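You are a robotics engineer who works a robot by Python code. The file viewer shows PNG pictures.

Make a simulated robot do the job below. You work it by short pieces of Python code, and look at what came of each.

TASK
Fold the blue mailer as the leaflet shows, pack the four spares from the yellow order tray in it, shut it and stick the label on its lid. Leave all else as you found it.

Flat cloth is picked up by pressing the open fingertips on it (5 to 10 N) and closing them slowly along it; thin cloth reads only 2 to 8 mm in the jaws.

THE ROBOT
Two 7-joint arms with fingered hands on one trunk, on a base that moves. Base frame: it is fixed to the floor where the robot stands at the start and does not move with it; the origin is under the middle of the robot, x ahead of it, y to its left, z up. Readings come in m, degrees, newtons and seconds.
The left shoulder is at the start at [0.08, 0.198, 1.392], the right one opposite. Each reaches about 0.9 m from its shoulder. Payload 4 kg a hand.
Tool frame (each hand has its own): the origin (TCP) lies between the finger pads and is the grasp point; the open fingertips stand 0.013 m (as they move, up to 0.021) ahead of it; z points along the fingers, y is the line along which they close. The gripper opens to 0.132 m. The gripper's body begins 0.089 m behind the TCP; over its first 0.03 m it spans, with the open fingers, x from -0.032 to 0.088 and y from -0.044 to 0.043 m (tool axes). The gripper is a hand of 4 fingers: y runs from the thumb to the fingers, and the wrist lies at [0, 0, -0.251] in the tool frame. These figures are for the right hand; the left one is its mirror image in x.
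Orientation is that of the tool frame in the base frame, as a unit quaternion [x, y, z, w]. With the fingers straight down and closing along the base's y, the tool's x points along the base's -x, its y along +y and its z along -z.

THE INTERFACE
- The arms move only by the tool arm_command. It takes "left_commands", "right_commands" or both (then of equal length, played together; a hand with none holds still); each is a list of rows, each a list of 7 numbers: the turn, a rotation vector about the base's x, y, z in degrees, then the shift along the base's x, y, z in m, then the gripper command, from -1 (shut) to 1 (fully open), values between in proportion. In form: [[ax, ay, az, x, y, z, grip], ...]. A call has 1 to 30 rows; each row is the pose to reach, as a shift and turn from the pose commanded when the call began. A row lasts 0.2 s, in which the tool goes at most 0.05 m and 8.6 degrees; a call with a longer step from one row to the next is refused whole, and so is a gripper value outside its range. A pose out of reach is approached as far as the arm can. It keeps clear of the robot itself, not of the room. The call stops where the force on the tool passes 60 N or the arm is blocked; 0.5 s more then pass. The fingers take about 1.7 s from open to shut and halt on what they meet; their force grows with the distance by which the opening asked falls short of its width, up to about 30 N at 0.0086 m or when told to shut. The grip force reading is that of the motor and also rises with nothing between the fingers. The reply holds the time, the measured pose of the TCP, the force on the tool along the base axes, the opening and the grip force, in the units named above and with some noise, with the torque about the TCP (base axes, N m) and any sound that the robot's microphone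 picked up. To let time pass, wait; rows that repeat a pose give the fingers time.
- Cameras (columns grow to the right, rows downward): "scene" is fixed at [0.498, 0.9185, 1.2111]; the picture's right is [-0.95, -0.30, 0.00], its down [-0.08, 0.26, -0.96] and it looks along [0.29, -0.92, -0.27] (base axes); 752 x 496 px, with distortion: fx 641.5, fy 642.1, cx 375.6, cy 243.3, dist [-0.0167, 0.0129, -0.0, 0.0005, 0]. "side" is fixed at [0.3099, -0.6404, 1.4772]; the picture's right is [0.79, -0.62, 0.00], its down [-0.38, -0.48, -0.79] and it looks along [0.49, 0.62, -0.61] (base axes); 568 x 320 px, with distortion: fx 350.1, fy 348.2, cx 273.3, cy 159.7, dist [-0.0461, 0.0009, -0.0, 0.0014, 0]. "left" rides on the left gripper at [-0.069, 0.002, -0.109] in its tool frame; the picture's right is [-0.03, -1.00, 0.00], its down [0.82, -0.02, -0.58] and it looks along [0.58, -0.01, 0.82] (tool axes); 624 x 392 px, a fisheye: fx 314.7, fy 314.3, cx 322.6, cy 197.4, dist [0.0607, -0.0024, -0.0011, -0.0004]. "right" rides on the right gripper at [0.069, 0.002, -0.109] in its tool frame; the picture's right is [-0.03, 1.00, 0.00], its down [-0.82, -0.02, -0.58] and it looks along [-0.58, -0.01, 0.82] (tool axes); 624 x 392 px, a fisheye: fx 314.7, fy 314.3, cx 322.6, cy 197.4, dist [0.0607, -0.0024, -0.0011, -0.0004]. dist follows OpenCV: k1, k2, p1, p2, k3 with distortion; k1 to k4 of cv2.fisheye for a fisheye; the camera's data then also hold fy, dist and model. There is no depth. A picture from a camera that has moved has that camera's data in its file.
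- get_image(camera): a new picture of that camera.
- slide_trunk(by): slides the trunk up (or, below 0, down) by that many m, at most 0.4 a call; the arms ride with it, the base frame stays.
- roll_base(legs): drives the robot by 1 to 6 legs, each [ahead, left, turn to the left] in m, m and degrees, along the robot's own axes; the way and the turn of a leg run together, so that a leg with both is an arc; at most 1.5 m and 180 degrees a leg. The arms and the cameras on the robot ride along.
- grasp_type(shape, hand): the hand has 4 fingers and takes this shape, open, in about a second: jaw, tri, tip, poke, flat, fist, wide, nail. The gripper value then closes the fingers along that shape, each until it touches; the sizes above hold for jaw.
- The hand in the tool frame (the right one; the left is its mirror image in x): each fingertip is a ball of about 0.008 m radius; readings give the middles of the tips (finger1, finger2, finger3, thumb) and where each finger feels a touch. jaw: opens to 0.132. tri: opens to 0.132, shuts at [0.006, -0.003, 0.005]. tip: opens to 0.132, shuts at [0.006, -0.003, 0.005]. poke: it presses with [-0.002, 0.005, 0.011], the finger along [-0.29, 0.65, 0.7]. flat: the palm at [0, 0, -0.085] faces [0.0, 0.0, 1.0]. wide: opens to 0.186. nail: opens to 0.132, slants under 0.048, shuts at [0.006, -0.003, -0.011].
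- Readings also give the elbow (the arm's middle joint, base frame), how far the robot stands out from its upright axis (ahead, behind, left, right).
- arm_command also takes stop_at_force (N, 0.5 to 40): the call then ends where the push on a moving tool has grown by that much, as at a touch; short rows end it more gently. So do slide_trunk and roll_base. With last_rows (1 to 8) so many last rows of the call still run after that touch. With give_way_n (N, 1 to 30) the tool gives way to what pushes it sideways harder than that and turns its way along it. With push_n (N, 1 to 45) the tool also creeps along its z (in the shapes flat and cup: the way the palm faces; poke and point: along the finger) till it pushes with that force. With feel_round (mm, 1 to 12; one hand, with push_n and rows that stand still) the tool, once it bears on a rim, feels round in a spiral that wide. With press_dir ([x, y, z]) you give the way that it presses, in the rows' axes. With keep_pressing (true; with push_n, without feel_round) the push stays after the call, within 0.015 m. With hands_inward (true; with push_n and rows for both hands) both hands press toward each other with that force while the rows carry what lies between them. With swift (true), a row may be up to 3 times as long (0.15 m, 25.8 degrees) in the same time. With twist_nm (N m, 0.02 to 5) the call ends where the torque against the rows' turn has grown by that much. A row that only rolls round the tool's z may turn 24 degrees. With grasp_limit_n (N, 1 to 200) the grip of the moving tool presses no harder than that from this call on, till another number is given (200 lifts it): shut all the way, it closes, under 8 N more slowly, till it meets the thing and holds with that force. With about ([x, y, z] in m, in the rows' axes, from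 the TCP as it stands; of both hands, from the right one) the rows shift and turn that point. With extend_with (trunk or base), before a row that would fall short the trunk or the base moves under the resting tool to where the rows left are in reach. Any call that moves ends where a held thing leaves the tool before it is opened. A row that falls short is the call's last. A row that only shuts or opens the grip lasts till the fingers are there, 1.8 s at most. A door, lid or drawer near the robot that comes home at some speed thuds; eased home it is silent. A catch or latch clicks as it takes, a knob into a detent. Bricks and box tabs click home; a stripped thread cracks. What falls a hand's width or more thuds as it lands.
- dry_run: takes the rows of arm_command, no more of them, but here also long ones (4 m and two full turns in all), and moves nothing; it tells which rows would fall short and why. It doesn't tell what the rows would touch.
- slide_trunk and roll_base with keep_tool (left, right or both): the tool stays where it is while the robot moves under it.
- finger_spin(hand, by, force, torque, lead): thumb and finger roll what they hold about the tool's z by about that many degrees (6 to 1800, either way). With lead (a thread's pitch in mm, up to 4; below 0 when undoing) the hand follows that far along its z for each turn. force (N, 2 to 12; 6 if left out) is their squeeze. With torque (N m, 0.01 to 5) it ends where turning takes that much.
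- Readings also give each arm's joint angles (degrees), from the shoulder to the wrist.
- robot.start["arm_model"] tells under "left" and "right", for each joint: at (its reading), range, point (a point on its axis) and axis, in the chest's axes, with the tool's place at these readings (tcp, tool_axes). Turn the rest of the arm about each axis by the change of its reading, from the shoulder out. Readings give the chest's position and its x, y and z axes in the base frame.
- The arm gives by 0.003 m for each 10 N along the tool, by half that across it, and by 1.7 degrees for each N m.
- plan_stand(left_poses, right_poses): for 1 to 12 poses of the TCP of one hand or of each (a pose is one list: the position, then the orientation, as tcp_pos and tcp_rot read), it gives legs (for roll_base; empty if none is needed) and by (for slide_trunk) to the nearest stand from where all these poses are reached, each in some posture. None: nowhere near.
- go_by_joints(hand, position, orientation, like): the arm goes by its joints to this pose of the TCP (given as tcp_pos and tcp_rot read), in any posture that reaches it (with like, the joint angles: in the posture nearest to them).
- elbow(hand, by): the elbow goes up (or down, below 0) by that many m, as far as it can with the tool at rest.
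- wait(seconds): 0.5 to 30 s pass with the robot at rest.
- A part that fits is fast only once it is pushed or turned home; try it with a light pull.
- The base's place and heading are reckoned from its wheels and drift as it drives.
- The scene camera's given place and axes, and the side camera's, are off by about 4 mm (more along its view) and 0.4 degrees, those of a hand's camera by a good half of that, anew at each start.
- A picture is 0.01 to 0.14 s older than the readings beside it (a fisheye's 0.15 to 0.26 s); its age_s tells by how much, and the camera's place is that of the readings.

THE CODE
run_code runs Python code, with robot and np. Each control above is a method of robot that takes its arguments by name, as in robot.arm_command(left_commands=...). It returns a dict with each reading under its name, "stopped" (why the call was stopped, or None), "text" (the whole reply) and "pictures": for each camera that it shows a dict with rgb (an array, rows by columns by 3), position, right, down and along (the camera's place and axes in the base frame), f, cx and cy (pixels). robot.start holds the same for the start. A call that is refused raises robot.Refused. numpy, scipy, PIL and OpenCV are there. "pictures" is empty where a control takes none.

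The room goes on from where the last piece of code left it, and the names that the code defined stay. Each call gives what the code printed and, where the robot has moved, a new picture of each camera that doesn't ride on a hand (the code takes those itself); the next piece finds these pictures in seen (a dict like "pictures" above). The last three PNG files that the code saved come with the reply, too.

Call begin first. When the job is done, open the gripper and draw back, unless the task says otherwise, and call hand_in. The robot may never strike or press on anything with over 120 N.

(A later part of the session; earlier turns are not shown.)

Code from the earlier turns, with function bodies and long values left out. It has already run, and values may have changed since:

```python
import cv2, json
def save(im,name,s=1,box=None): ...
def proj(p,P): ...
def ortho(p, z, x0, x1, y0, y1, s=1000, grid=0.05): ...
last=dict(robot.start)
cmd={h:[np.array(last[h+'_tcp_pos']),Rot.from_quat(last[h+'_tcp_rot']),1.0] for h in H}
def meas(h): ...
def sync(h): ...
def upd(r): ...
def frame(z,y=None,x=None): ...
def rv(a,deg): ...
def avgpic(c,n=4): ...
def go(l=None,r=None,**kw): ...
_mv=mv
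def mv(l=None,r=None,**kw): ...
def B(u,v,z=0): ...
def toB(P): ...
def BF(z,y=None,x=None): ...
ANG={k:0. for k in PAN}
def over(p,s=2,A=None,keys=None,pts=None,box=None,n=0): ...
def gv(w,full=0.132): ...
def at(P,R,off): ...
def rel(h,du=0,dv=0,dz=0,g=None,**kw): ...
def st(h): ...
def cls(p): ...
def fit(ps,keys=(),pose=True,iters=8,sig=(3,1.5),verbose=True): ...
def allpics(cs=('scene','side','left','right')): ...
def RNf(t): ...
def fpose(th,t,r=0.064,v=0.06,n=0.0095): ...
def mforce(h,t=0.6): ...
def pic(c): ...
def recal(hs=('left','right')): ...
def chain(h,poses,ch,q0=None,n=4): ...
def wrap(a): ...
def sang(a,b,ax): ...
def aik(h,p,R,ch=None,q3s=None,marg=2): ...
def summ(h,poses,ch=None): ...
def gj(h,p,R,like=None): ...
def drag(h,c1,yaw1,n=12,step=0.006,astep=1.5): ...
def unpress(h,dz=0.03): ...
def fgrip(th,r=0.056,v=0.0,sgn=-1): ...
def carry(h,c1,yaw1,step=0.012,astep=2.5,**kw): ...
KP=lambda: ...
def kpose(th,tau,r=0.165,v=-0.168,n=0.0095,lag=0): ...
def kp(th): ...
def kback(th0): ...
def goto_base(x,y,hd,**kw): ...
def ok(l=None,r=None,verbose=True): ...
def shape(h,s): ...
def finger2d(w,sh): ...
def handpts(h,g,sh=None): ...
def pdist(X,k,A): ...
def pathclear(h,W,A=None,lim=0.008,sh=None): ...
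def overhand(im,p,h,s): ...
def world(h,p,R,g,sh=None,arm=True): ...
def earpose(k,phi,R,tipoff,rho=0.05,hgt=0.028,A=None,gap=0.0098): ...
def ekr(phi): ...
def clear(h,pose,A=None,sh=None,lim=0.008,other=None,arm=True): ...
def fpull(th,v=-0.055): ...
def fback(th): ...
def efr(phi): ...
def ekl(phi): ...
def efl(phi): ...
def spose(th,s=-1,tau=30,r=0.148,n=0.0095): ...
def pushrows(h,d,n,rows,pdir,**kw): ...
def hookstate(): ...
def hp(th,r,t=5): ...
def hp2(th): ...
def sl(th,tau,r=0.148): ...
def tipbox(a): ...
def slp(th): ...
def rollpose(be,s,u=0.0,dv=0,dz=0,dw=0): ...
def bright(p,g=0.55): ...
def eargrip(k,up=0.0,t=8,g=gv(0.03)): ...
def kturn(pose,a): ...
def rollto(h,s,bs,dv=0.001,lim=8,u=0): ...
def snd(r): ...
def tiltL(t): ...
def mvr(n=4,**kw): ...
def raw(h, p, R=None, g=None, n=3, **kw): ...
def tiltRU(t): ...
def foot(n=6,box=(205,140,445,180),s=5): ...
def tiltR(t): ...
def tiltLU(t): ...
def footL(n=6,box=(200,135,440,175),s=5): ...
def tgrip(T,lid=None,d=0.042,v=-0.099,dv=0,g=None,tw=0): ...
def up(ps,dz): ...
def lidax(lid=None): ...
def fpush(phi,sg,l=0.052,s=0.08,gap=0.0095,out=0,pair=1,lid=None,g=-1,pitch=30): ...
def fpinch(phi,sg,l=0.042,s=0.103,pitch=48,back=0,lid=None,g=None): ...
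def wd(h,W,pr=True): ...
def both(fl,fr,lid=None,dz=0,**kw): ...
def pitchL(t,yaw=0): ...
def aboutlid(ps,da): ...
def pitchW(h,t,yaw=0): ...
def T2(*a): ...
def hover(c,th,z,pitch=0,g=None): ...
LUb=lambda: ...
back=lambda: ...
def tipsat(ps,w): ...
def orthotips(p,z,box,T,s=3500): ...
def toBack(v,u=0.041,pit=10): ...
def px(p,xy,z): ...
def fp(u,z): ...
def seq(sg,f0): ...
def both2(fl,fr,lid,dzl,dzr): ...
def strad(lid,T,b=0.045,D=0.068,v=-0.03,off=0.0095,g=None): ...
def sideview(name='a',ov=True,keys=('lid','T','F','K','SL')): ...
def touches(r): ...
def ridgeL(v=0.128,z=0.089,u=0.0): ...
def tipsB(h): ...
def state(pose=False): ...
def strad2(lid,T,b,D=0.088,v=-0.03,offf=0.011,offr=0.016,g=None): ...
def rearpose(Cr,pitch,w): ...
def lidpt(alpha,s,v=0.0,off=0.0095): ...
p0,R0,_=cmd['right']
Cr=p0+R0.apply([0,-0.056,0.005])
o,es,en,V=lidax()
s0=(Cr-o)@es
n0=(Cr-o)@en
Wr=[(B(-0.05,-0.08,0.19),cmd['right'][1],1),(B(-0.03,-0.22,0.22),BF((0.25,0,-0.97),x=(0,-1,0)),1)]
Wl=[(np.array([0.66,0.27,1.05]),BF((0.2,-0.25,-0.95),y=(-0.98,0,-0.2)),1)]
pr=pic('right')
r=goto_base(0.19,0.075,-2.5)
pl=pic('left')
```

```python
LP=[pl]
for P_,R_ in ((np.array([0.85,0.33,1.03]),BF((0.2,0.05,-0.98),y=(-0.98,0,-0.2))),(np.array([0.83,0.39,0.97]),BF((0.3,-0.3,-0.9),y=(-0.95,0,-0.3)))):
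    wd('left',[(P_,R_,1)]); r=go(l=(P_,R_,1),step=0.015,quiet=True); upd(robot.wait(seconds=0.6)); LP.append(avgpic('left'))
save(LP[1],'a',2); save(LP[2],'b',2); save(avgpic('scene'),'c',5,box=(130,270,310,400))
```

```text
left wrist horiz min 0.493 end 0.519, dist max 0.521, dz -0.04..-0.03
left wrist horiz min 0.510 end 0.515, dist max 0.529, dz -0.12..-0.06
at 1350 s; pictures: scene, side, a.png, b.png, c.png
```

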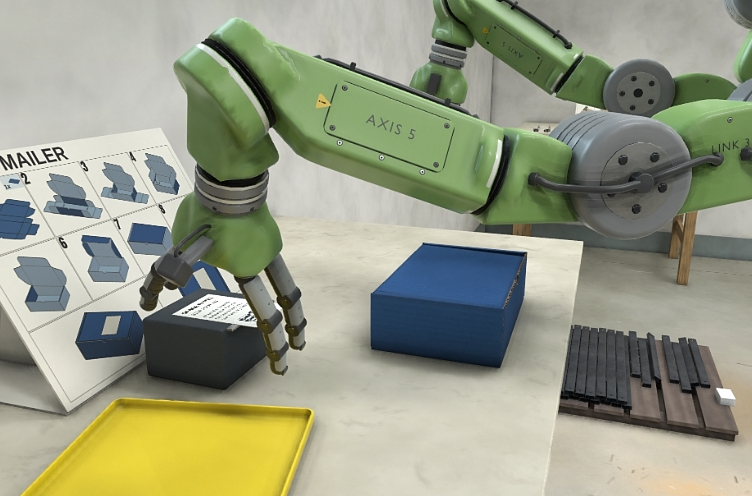

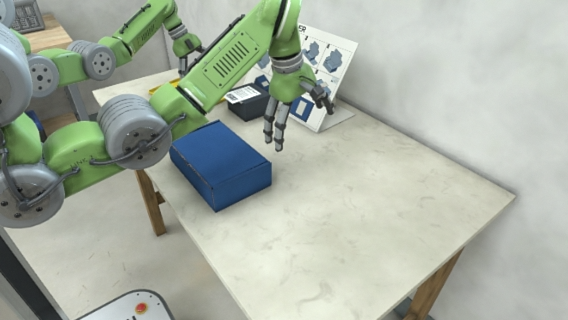

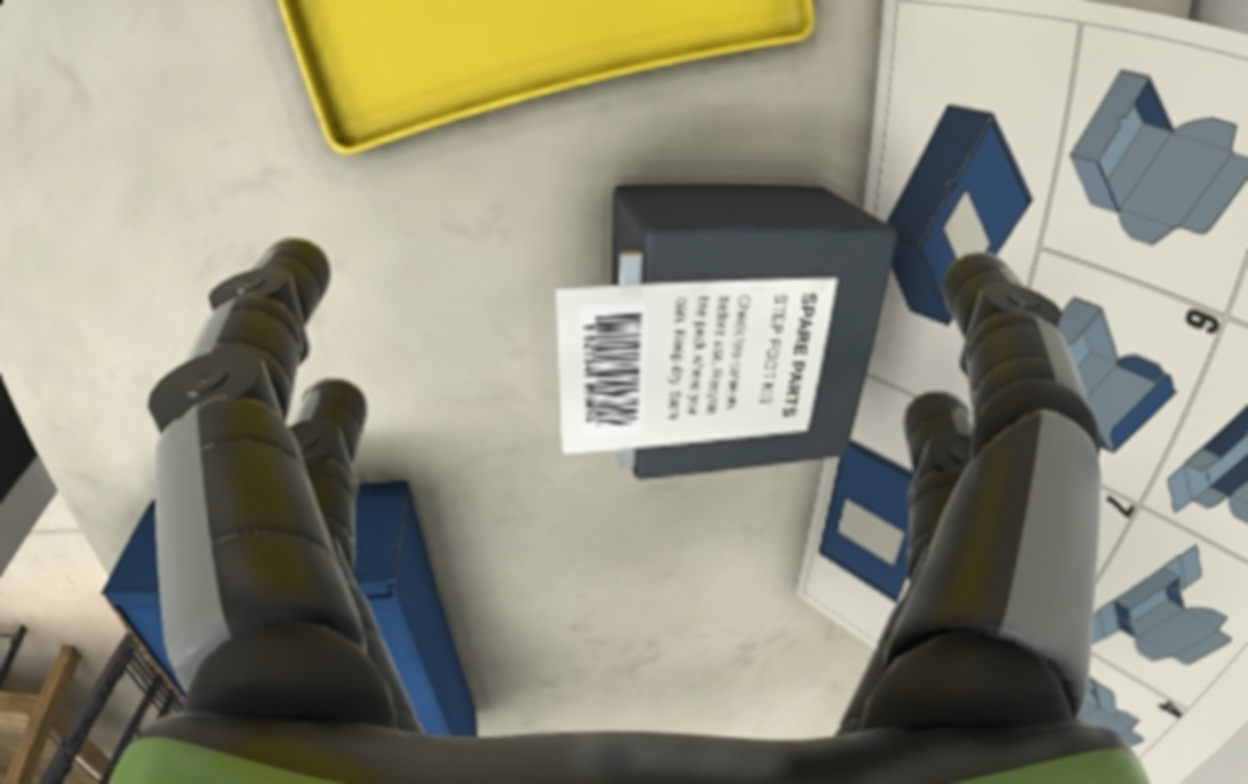

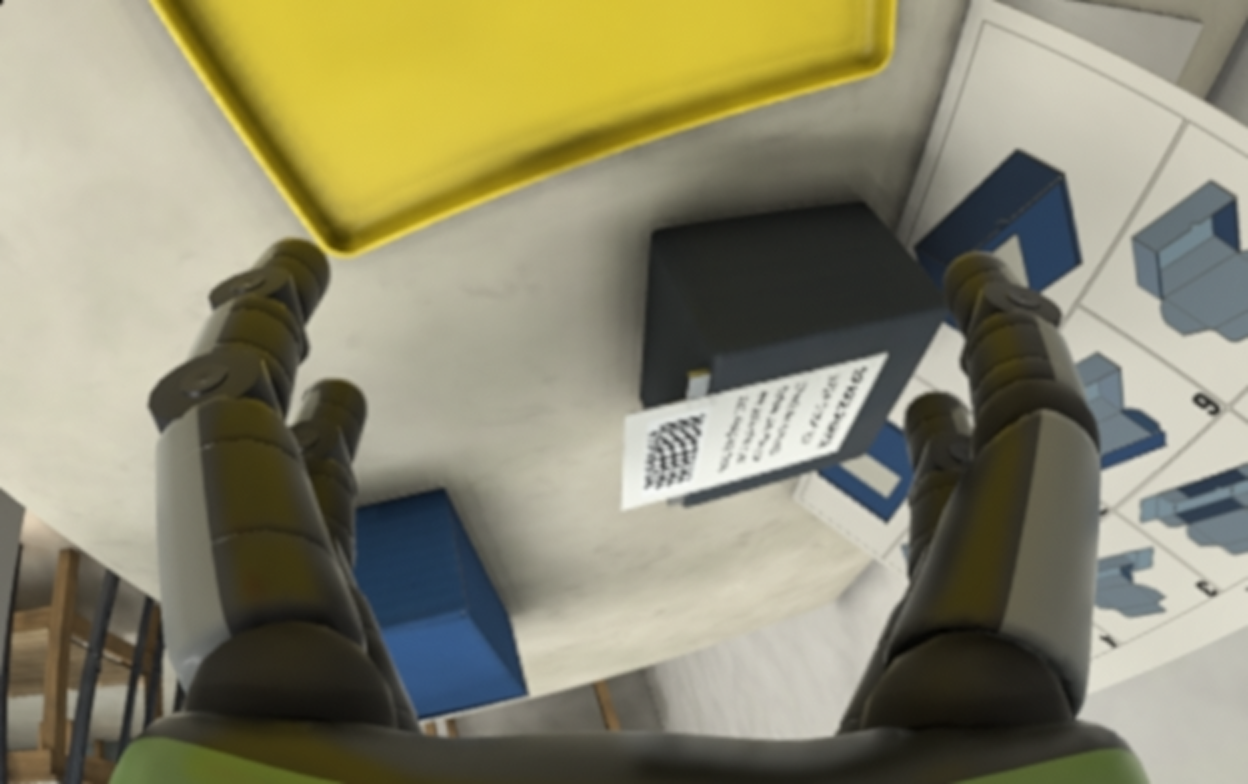

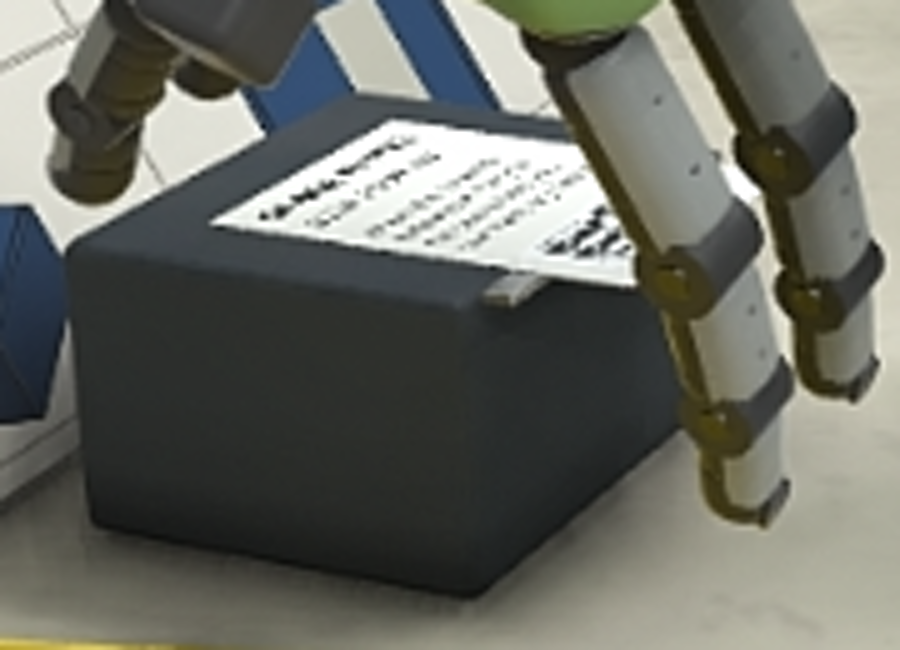

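```python
C={'NL':[(651,20),(556,291),(626,416)],'NR':[(645,206),(564,453),(622,510)],'FL':[(941,33),(838,279),(887,353)],'FR':[(892,194),(808,430),(836,452)]}
LAB={}
for k,v in C.items():
    q=T2(*zip(LP,v)); q=q[0] if isinstance(q,tuple) else q; LAB[k]=np.array(q); print(k,np.round(q,4),[np.round((proj(p,[q])[0]+.5)*2-.5-np.array(x),1) for p,x in zip(LP,v)])
print('len',np.linalg.norm(LAB['FL']-LAB['NL']),np.linalg.norm(LAB['FR']-LAB['NR']),'wid',np.linalg.norm(LAB['NL']-LAB['NR']),np.linalg.norm(LAB['FL']-LAB['FR']))
d=(LAB['FL']+LAB['FR']-LAB['NL']-LAB['NR']); print('yaw',np.degrees(np.arctan2(d[1],d[0])))
for k,v in {'lipL':[(620,254),(689,373)],'lipR':[(617,467),(668,503)],'boxNLbottom':[(616,187),(652,232)]}.items():
    q=T2(*zip(LP[1:],v)); print(k,q)
Pr=np.array([0.84,0.06,1.02]); Rr=BF((0.75,0.0,-0.66),x=(0,-1,0))
W=[(np.array([0.80,-0.08,1.07]),BF((0.5,0,-0.86),x=(0,-1,0)),1),(Pr,rv('z',-15)*Rr,1)]
wd('right',W); r=go(r=W,step=0.02); upd(robot.wait(seconds=0.6)); pr=avgpic('right',6); save(pr,'a',2)
save(ortho(LP[1],LAB['NL'][2],0.80,1.0,0.19,0.37,s=4000,grid=0.02),'b')
```

```text
NL [0.8381 0.3013 0.9232] [array([-0.9, -1.2]), array([-0.3,  1.4]), array([ 1. , -0.5])]
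NR [0.8347 0.2264 0.9234] [array([-1. , -1.6]), array([-1. ,  2.1]), array([ 1.7, -0.8])]
FL [0.9526 0.2959 0.9227] [array([-1.1, -1.1]), array([-1.1,  1.7]), array([ 2.2, -0.5])]
FR [0.9476 0.2209 0.9241] [array([ 0.1, -1.1]), array([-1.6,  1.8]), array([ 1.5, -0.6])]
len 0.1146386360719232 0.11308774105706737 wid 0.07497644971121967 0.07513917183913348
yaw -2.7166583819984567
lipL (array([0.8628, 0.3126, 0.9197]), [0.0003, 0.0003])
lipR (array([0.8579, 0.2135, 0.9206]), [0.0003, 0.0003])
boxNLbottom (array([0.8724, 0.3208, 0.85  ]), [0.001, 0.001])
right wrist horiz min 0.411 end 0.461, dist max 0.481, dz -0.13..-0.01
t=1353.5 stop=None
  right p=[0.8396, 0.0611, 1.0192] F=[-0.1, 0.1, 0.6] w=0.1299 gf=0.0
  # right joints allow a turn about the tool's z of: [280.0, -60.0]
  # stops so far: 2
at 1354 s; pictures: scene, side, a.png, b.png
```

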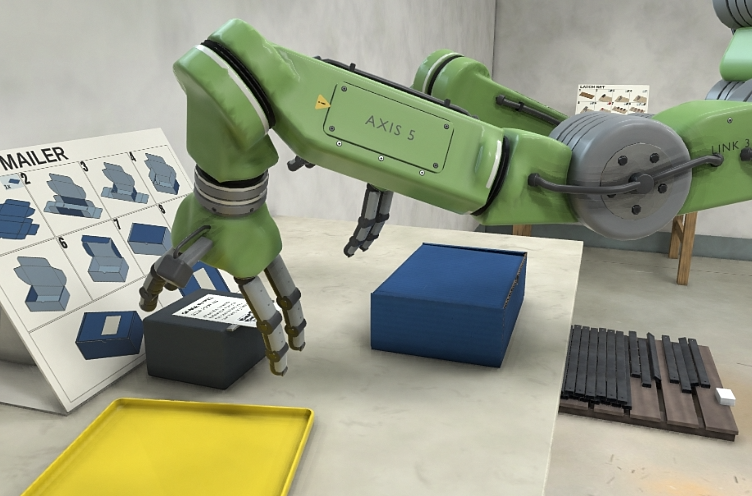

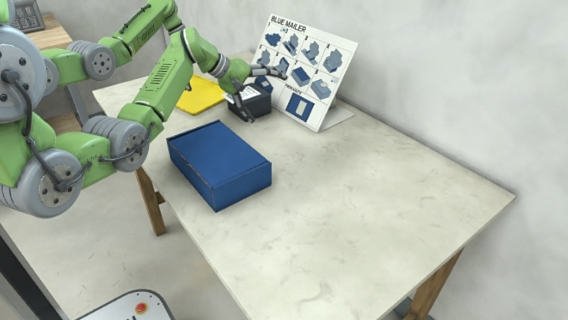

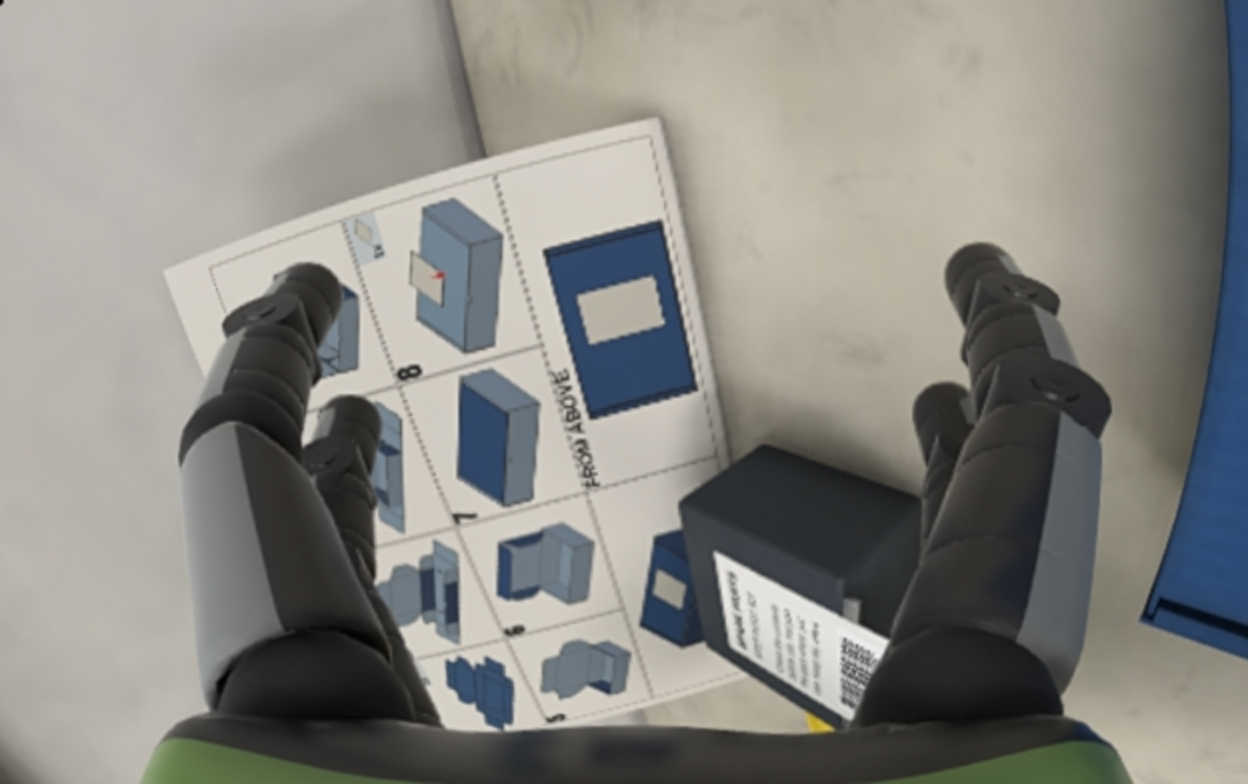

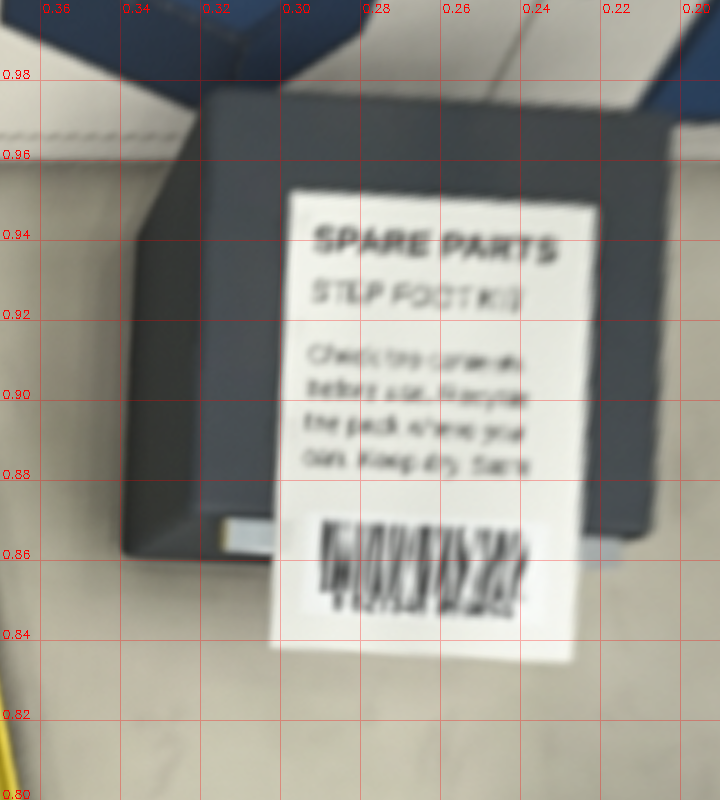

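```python
r=go(r=[(np.array([0.80,-0.08,1.07]),BF((0.5,0,-0.86),x=(0,-1,0)),1),(np.array([0.75,-0.17,1.07]),BF((0.3,0,-0.95),x=(0,-1,0)),1)],step=0.025,quiet=True)
# rectify the FROM ABOVE panel (rays onto a plane through the homography of the lid's corners)
def ray(p,xy): 
    q=px(p,xy,0.0); d=q-p['position']; Rc=np.array([p['right'],p['down'],p['along']]); c=Rc@d; return c[:2]/c[2]
box=[(590,420),(543,249),(660,221),(697,388)]; lab=[(590,346),(576,294),(654,276),(665,326)]
Hm=cv2.getPerspectiveTransform(np.float32([ray(pr,x) for x in box]),np.float32([[0.085,0.129],[0.085,-0.129],[-0.085,-0.129],[-0.085,0.129]]))
q=cv2.perspectiveTransform(np.float32([[ray(pr,x) for x in lab]]),Hm)[0]; print(np.round(q,4),q.mean(0))
im=cv2.resize(pr['rgb'],None,fx=5,fy=5,interpolation=cv2.INTER_CUBIC)[80*5:340*5,190*5:370*5]; save(np.ascontiguousarray(np.rot90(im,-1)),'a')
im=cv2.resize(LP[1]['rgb'],None,fx=7,fy=7,interpolation=cv2.INTER_CUBIC)[40*7:310*7,400*7:530*7]; im=(255*(im/255.)**0.6).astype(np.uint8); save(np.ascontiguousarray(np.rot90(im,1)),'b',0.7)
NC=(LAB['NL']+LAB['NR'])/2; eL=rv('z',-2.7).apply([1,0,0])
def labpose(back=0,dz=0,pitch=0,g=None):
    R=rv('z',-2.7)*rv('y',pitch)*frame((1,0,0),y=(0,0,-1))
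    return (NC+eL*(0.012-0.005-back)+[0,0,dz],R,g)
print(labpose()[0]); print(last['left_joint angles'])
```

```text
Traceback (most recent call last):
  File "code144", line 1, in px
    def px(p,xy,z): return onz(p,((xy[0]+.5)/2-.5,(xy[1]+.5)/2-.5),z)
                           ~~~^^^^^^^^^^^^^^^^^^^^^^^^^^^^^^^^^^^^^^^
  File "code2", line 27, in onz
    o,d=ray(p,uv); return o+d*(z-o[2])/d[2]
        ~~~^^^^^^
  File "code192", line 4, in ray
    q=px(p,xy,0.0); d=q-p['position']; Rc=np.array([p['right'],p['down'],p['along']]); c=Rc@d; return c[:2]/c[2]
  File "code144", line 1, in px
    def px(p,xy,z): return onz(p,((xy[0]+.5)/2-.5,(xy[1]+.5)/2-.5),z)
                           ~~~^^^^^^^^^^^^^^^^^^^^^^^^^^^^^^^^^^^^^^^
RecursionError: maximum recursion depth exceeded
at 1357 s; pictures: scene, side
```

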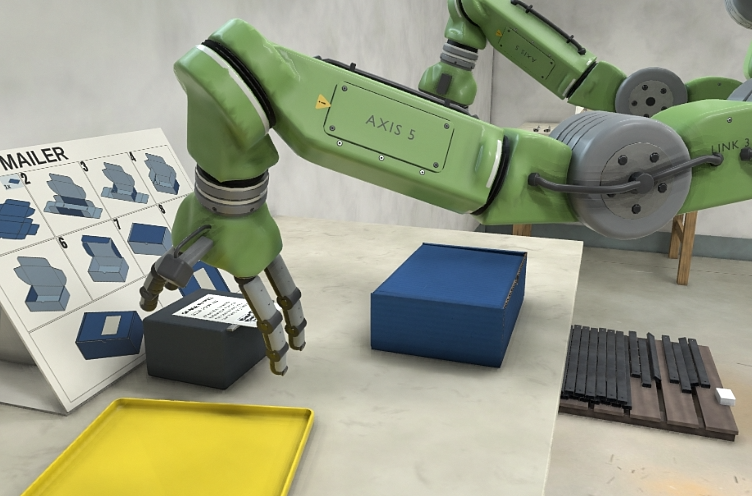

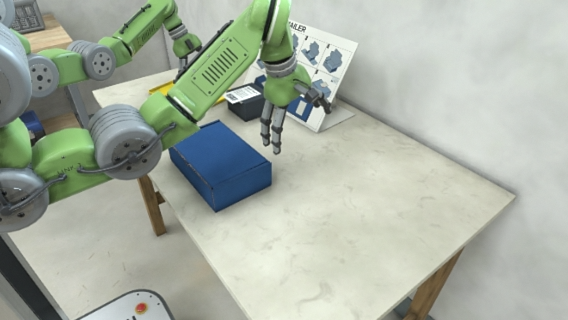

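```python
from scipy.optimize import least_squares
def ray(p,uv):
    o=np.array(p['position'],float); Rc=np.array([p['right'],p['down'],p['along']],float)
    def dirn(a):
        t=np.hypot(*a)+1e-12; return Rc.T@np.array([np.sin(t)*a[0]/t,np.sin(t)*a[1]/t,np.cos(t)])
    a0=np.array([(uv[0]-p['cx'])/p['f'],(uv[1]-p['cy'])/p['f']])
    s=least_squares(lambda a: proj(p,[o+dirn(a)])[0]-np.array(uv,float),a0,xtol=1e-12,ftol=1e-12)
    d=dirn(s.x); return o,d/np.linalg.norm(d)
print(T2(*zip(LP,C['NL'])),LAB['NL'])
def ncam(p,xy):
    o,d=ray(p,((xy[0]+.5)/2-.5,(xy[1]+.5)/2-.5)); c=np.array([p['right'],p['down'],p['along']])@d; return c[:2]/c[2]
bx_=[(590,420),(543,249),(660,221),(697,388)]; lb_=[(590,346),(576,294),(654,276),(665,326)]
Hm=cv2.getPerspectiveTransform(np.float32([ncam(pr,x) for x in bx_]),np.float32([[0.085,0.129],[0.085,-0.129],[-0.085,-0.129],[-0.085,0.129]]))
q=cv2.perspectiveTransform(np.float32([[ncam(pr,x) for x in lb_]]),Hm)[0]; print(np.round(q,4),q.mean(0))
im=cv2.resize(pr['rgb'],None,fx=5,fy=5,interpolation=cv2.INTER_CUBIC)[80*5:340*5,190*5:370*5]; save(np.ascontiguousarray(np.rot90(im,-1)),'a')
im=cv2.resize(LP[1]['rgb'],None,fx=7,fy=7,interpolation=cv2.INTER_CUBIC)[40*7:310*7,400*7:530*7]; im=(255*(im/255.)**0.6).astype(np.uint8); save(np.ascontiguousarray(np.rot90(im,1)),'b',0.7)
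NC=(LAB['NL']+LAB['NR'])/2; eL=rv('z',-2.7).apply([1,0,0])
def labpose(back=0,dz=0,pitch=0,g=None):
    R=rv('z',-2.7)*rv('y',pitch)*frame((1,0,0),y=(0,0,-1))
    return (NC+eL*(0.012-0.005-back)+[0,0,dz],R,g)
print(labpose()[0]); print(last['left_joint angles'])
```

```text
(array([0.8381, 0.3013, 0.9232]), [0.0005, 0.0005, 0.0004]) [0.8381 0.3013 0.9232]
[[ 0.0565  0.021 ]
 [ 0.0568 -0.0567]
 [-0.0582 -0.0539]
 [-0.0575  0.0219]] [-0.0006 -0.017 ]
[0.8434 0.2635 0.9233]
[25.8, 16.0, 51.5, 42.4, 67.7, -124.2, -157.8]
at 1357 s; pictures: a.png, b.png
```

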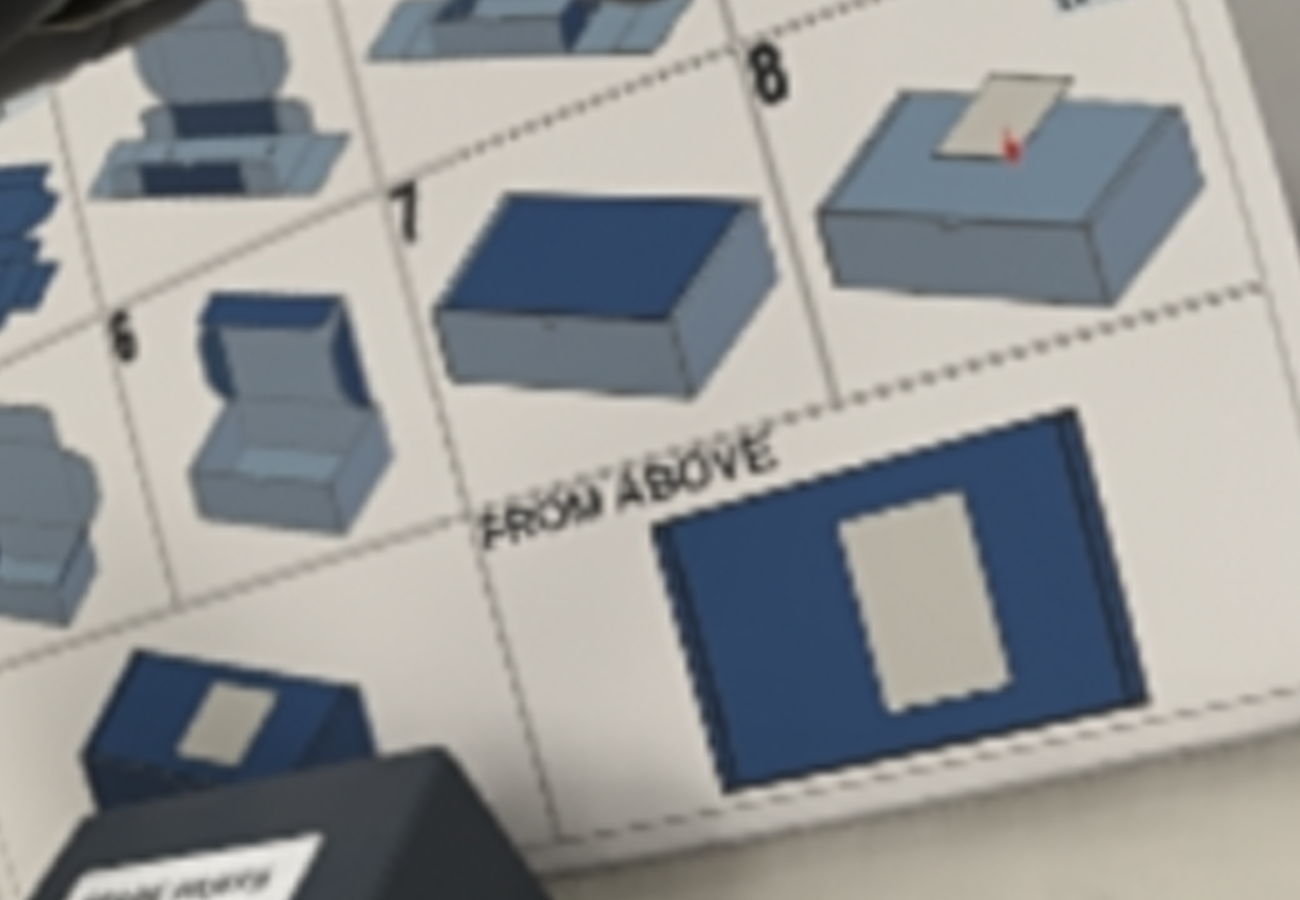

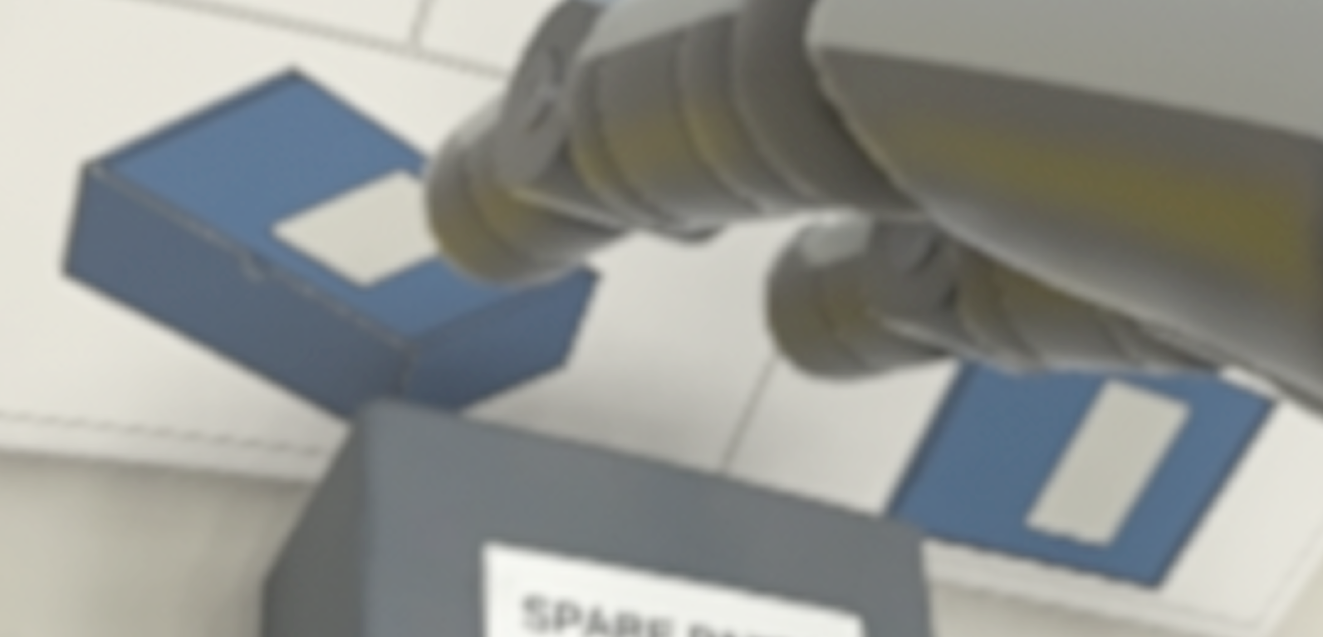

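```python
r=goto_base(0.11,0.075,-2.5)
gl=gv(0.03)
W=[(np.array([0.76,0.33,1.0]),rv('z',-2.7)*rv('y',45)*frame((1,0,0),y=(0,0,-1)),gl),labpose(0.05,0.06,10,gl),labpose(0.04,0.035,0,gl)]
wd('left',W+[labpose(0.04,0,0,gl),labpose(0,0,0,gl)]); pathclear('left',W,lim=0.03); print(ok(l=W+[labpose(0.04,0,0,gl),labpose(0,0,0,gl)]))
r=go(l=W,step=0.02,astep=5); print(last['left_joint angles'],last['left_elbow'])
save(pic('left'),'a',1.5); save(pic('scene'),'b',2,box=(130,150,752,450))
```

```text
t=1358.8 stop=None
  left p=[0.745, 0.3945, 0.9716] F=[1.0, -0.3, -1.3] w=0.1317 gf=0.0
  right p=[0.6644, -0.1664, 1.0735] F=[-0.6, 0.1, 0.6] w=0.1299 gf=0.1
  # stops so far: 2
[0.1122, 0.0752, -2.6] [0.1088, 0.0771, 1.3198]
left wrist horiz min 0.346 end 0.392, dist max 0.558, dz -0.40..-0.12
left path of 14 {}
DRY (of 16): left hand would fall short: row 9, 10, 11, 12, 13 (row 9: joint 3, 7 at its end (1 is at the shoulder); short by 0.006 m and 4.0 degrees; another posture of the arm reaches the last pose; with extend_with the robot looks for a place from which the rows are in reach)
left fingertips at the last pose, as now bent (base frame): [[0.848, 0.281, 0.85], [0.847, 0.245, 0.85], [0.847, 0.245, 0.998], [0.848, 0.281, 0.998]]
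False
DRY (of 12): left hand would fall short: row 9, 10, 11, 12 (row 9: joint 3, 7 at its end (1 is at the shoulder); short by 0.006 m and 4.0 degrees; another posture of the arm reaches the last pose; with extend_with the robot looks for a place from which the rows are in reach)
left fingertips at the last pose, as now bent (base frame): [[0.808, 0.283, 0.885], [0.807, 0.247, 0.885], [0.807, 0.247, 1.033], [0.808, 0.283, 1.033]]
Traceback (most recent call last):
  File "code194", line 5, in <module>
    r=go(l=W,step=0.02,astep=5); print(last['left_joint angles'],last['left_elbow'])
  File "code8", line 11, in go
    if not ok(l,r): raise RuntimeError('not in reach')
                    ^^^^^^^^^^^^^^^^^^^^^^^^^^^^^^^^^^
RuntimeError: not in reach
at 1359 s; pictures: scene, side
```

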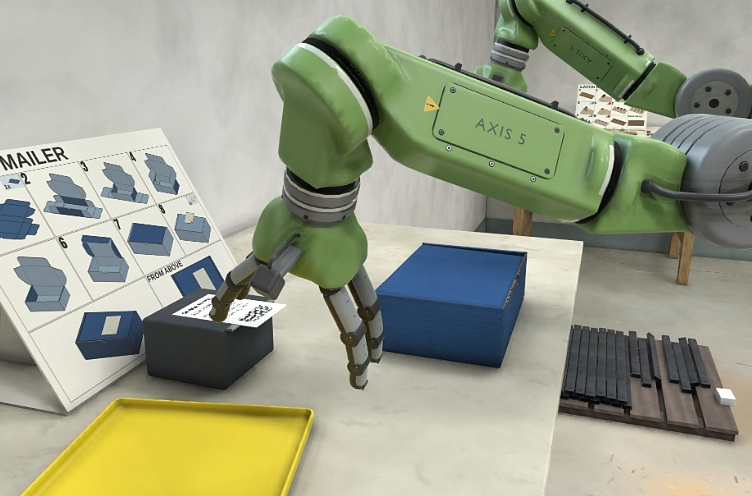

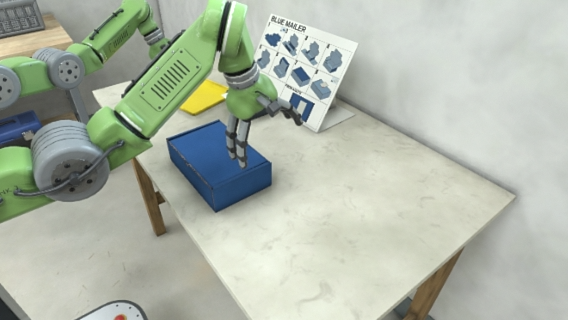

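```python
YW=-10
def labpose(back=0,dz=0,pitch=0,g=None,depth=0.0115):
    R=rv('z',-2.7+YW)*rv('y',pitch)*frame((1,0,0),y=(0,0,1)); z=rv('z',-2.7+YW).apply([1,0,0])
    return (NC+eL*depth-z*(0.005+back)+[0,0,dz],R,g)
Rn=cmd['left'][1]
W=[(np.array([0.74,0.37,1.03]),rv('z',0)*rv('y',65)*frame((1,0,0),y=(0,0,-1)),gl),
   (np.array([0.75,0.34,1.04]),rv('y',55)*frame((1,0,0),y=(0,-1,0))*rv('z',180),gl),
   (np.array([0.77,0.31,1.04]),rv('z',-8)*rv('y',40)*frame((1,0,0),y=(0,0,1)),gl),labpose(0.05,0.07,12,gl),labpose(0.04,0.035,0,gl)]
for w in W: print('cam dir',np.round(w[1].apply([-1,0,0]),2))
W2=[labpose(0.04,0,0,gl),labpose(0,0,0,gl)]
wd('left',W+W2); pathclear('left',W+W2,lim=0.04); print(ok(l=W+W2))
```

```text
cam dir [0. 1. 0.]
cam dir [0.82 0.   0.57]
cam dir [-0.14 -0.99  0.  ]
cam dir [-0.22 -0.98 -0.  ]
cam dir [-0.22 -0.98  0.  ]
left wrist horiz min 0.359 end 0.400, dist max 0.564, dz -0.40..-0.06
left path of 52 {'wrist/table': (15, 48), 'mid-1/table': (18, 48), 'prox-1/table': (21, 48), 'body/table': (23, 48), 'fore/table': (28, 48), 'dist-1/table': (30, 48), 'flange/table': (35, 48), 'cam/SL': (34, 51), 'cam/PL': (35, 51), 'cam/eKL': (37, 51)}
DRY (of 28): left hand would fall short: row 7, 8, 9, 10, 11, 12, 13, 14, 15, 16, 17, 18, 19, 20 (row 7: joint 7 at its end (1 is at the shoulder); short by 0.004 m and 10.0 degrees; another posture of the arm reaches the last pose; with extend_with the robot looks for a place from which the rows are in reach)
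left fingertips at the last pose, as now bent (base frame): [[0.843, 0.245, 0.998], [0.851, 0.281, 0.998], [0.851, 0.28, 
False
at 1359 s; pictures: scene, side
```

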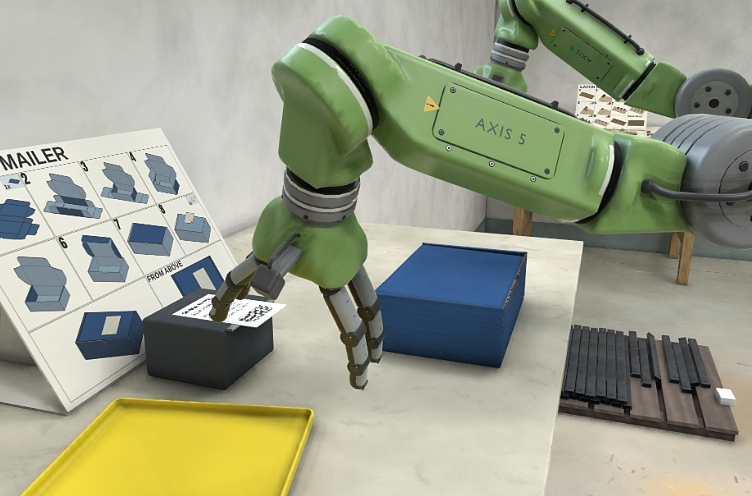

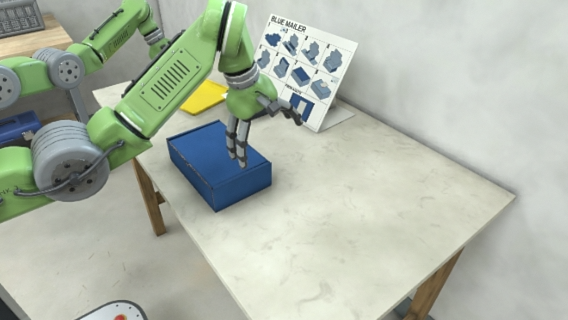

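```python
W[1]=(W[1][0],rv('y',55)*frame((1,0,0),y=(0,-1,0)),gl); print(np.round(W[1][1].apply([-1,0,0]),2))
wd('left',W+W2); pathclear('left',W+W2,lim=0.03); good=ok(l=W+W2); print(good)
if good:
    r=go(l=W,step=0.02,astep=7); print(last['left_joint angles'],last['left_elbow'])
    save(pic('left'),'a',1.5); save(pic('scene'),'b',2,box=(130,150,752,450))
```

```text
[-0.82  0.   -0.57]
left wrist horiz min 0.359 end 0.400, dist max 0.564, dz -0.40..-0.06
left path of 50 {'mid-1/table': (18, 46), 'wrist/table': (15, 46), 'dist-1/table': (30, 46), 'prox-1/table': (21, 46), 'body/table': (23, 46), 'fore/table': (28, 46)}
True
t=1367.7 stop=None
  left p=[0.8028, 0.273, 0.9581] F=[0.8, -0.5, 0.7] w=0.0297 gf=0.1
  # left joints allow a turn about the tool's z of: [90.0, -300.0]
  # stops so far: 2
[11.6, -6.2, 19.7, 75.9, 98.0, -25.1, -85.5] [0.2567, 0.2796, 0.9983]
at 1368 s; pictures: scene, side, a.png, b.png
```

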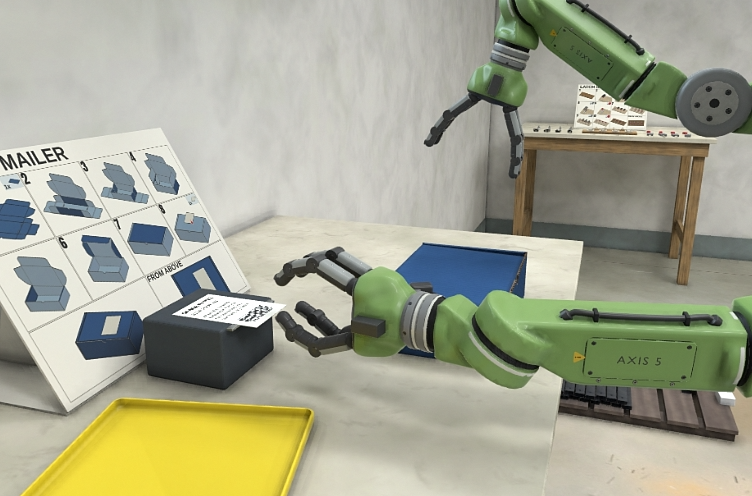

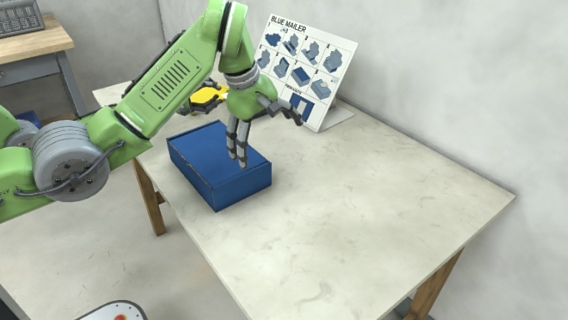

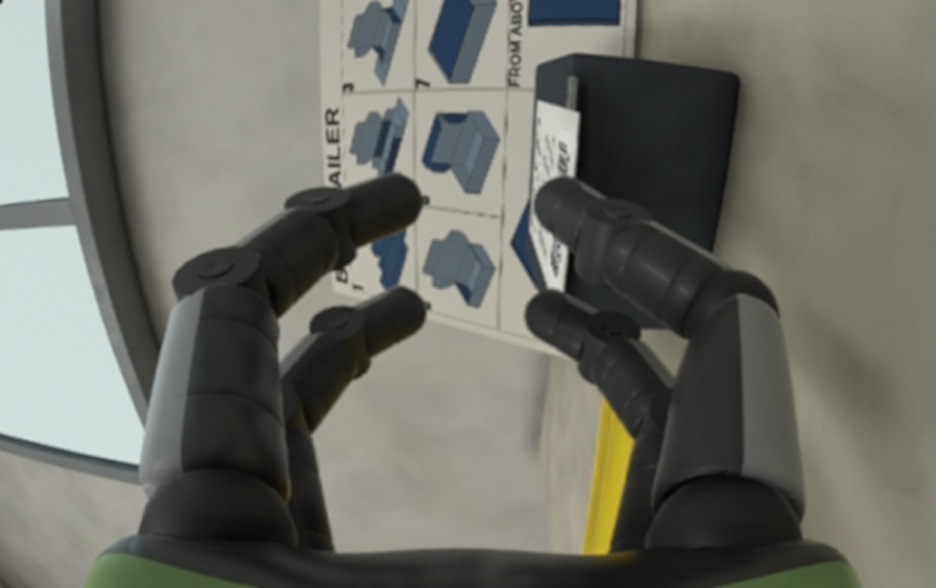

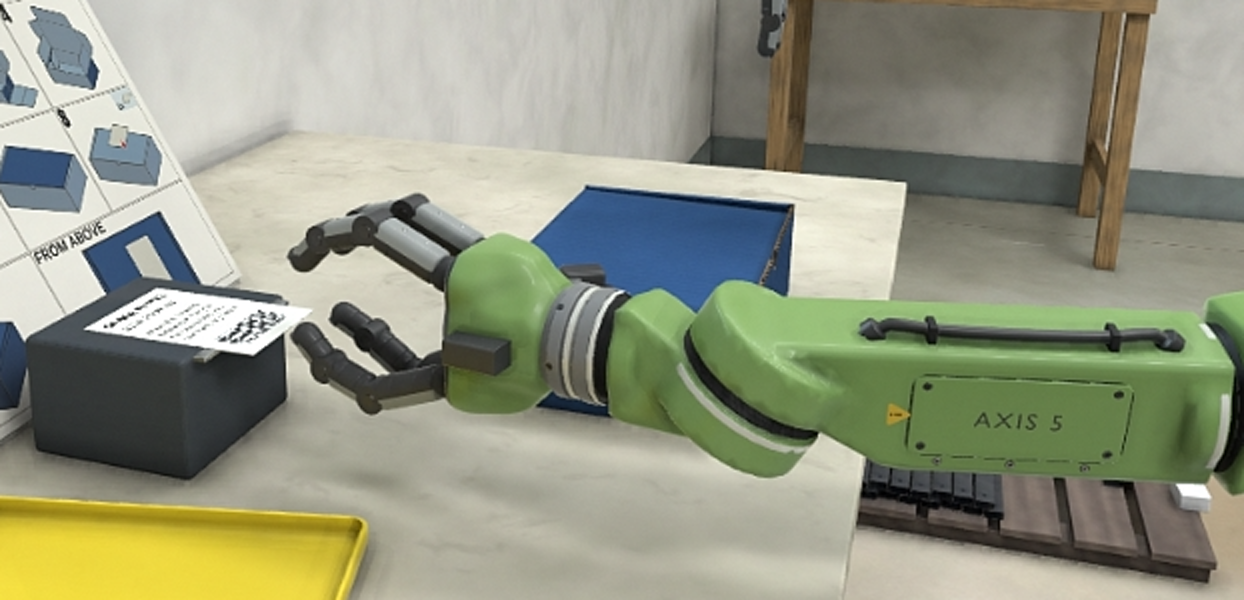

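```python
r=mv(l=labpose(0.04,0,0,gl),step=0.005,stop_at_force=4); print(last['left_joint angles'],last['left_elbow'])
if not r['stopped']:
    r=mv(l=labpose(0.018,0,0,gl),step=0.005,stop_at_force=4)
upd(robot.wait(seconds=0.6)); pl=avgpic('left'); p,R=meas('left')
tp=[p+R.apply(t) for t in last['left_fingertips']]; print(np.round(tp,4))
save(over(pl,3,keys=[],pts=list(LAB.values())+tp,box=(200,20,460,280)),'a'); save(pic('scene'),'b',2,box=(130,150,752,450))
```

```text
t=1369.5 stop=None
  left p=[0.8042, 0.2727, 0.9241] F=[0.1, 0.5, 0.0] w=0.0297 gf=0.0
  # left joints allow a turn about the tool's z of: [70.0, -300.0]
  # stops so far: 2
[11.9, -0.3, 10.3, 73.6, 112.4, -27.1, -99.6] [0.2618, 0.2833, 0.9935]
t=1371.6 stop=None
  left p=[0.8258, 0.268, 0.9251] F=[-0.4, -0.2, -0.4] w=0.0297 gf=0.1
  # left joints allow a turn about the tool's z of: [70.0, -310.0]
  # stops so far: 2
[[0.8265 0.249  0.9487]
 [0.835  0.2836 0.9482]
 [0.8353 0.2847 0.9015]
 [0.8265 0.2502 0.9016]]
at 1372 s; pictures: scene, side, a.png, b.png
```

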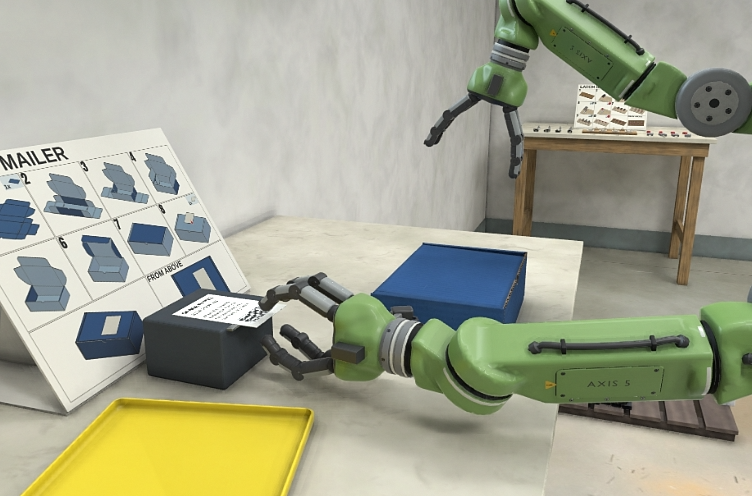

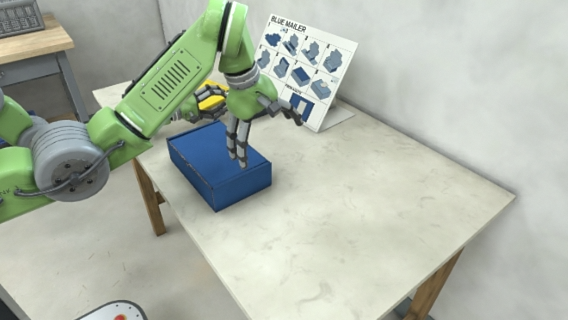

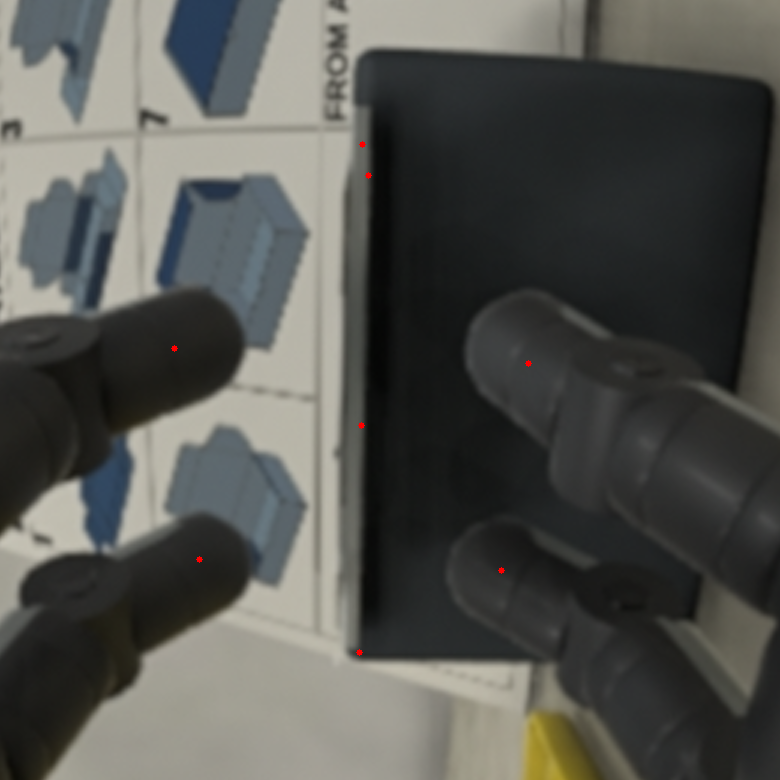

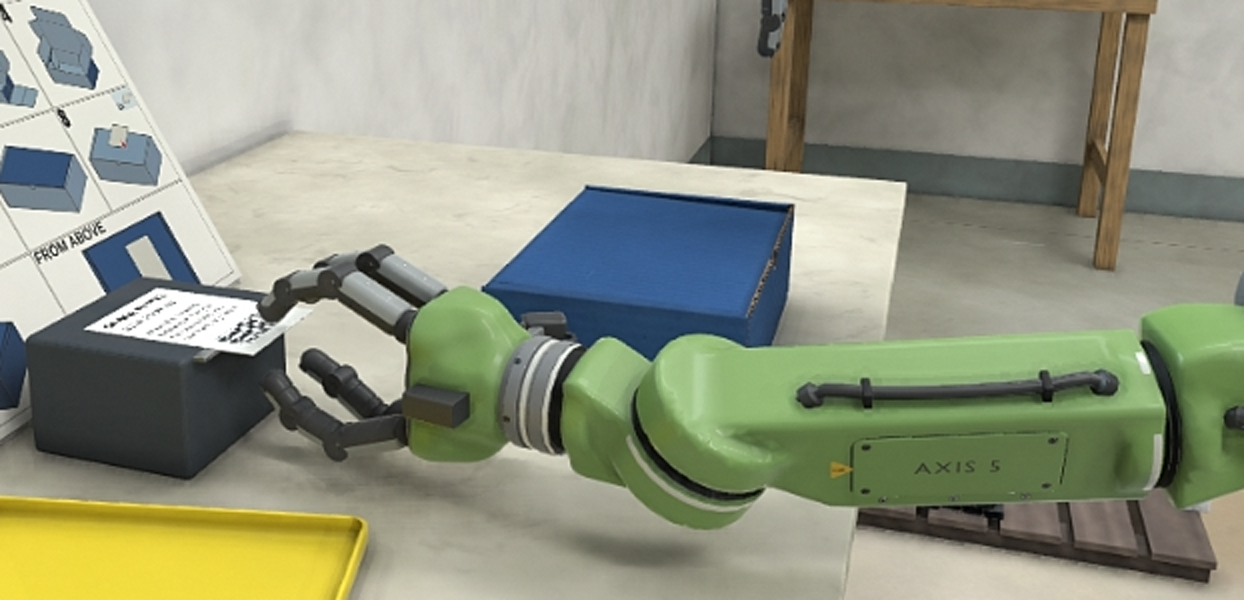

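```python
YW=-5; gl=gv(0.016)
r=mv(l=labpose(0.008,0.0008,0,gl,depth=0.0105),step=0.004,astep=2,stop_at_force=3,quiet=True); print(r['stopped'],meas('left')[0])
r=mv(l=labpose(0.0,0.0005,0,gl,depth=0.0105),step=0.003,stop_at_force=3,quiet=True); print(r['stopped'],meas('left')[0],labpose(0,0,0,gl,depth=0.0105)[0])
upd(robot.wait(seconds=0.6)); pl=avgpic('left'); p,R=meas('left')
tp=[p+R.apply(t) for t in last['left_fingertips']]; print(np.round(tp,4))
save(over(pl,3,keys=[],pts=list(LAB.values())+tp,box=(200,20,460,280)),'a'); save(pic('scene'),'b',5,box=(130,240,380,400))
```

```text
None [0.8326 0.2651 0.9221]
None [0.8433 0.2644 0.9238] [0.8419 0.264  0.9233]
[[0.8459 0.2456 0.9402]
 [0.8505 0.2814 0.9397]
 [0.8507 0.2815 0.9093]
 [0.8459 0.2457 0.9071]]
at 1375 s; pictures: scene, side, a.png, b.png
```

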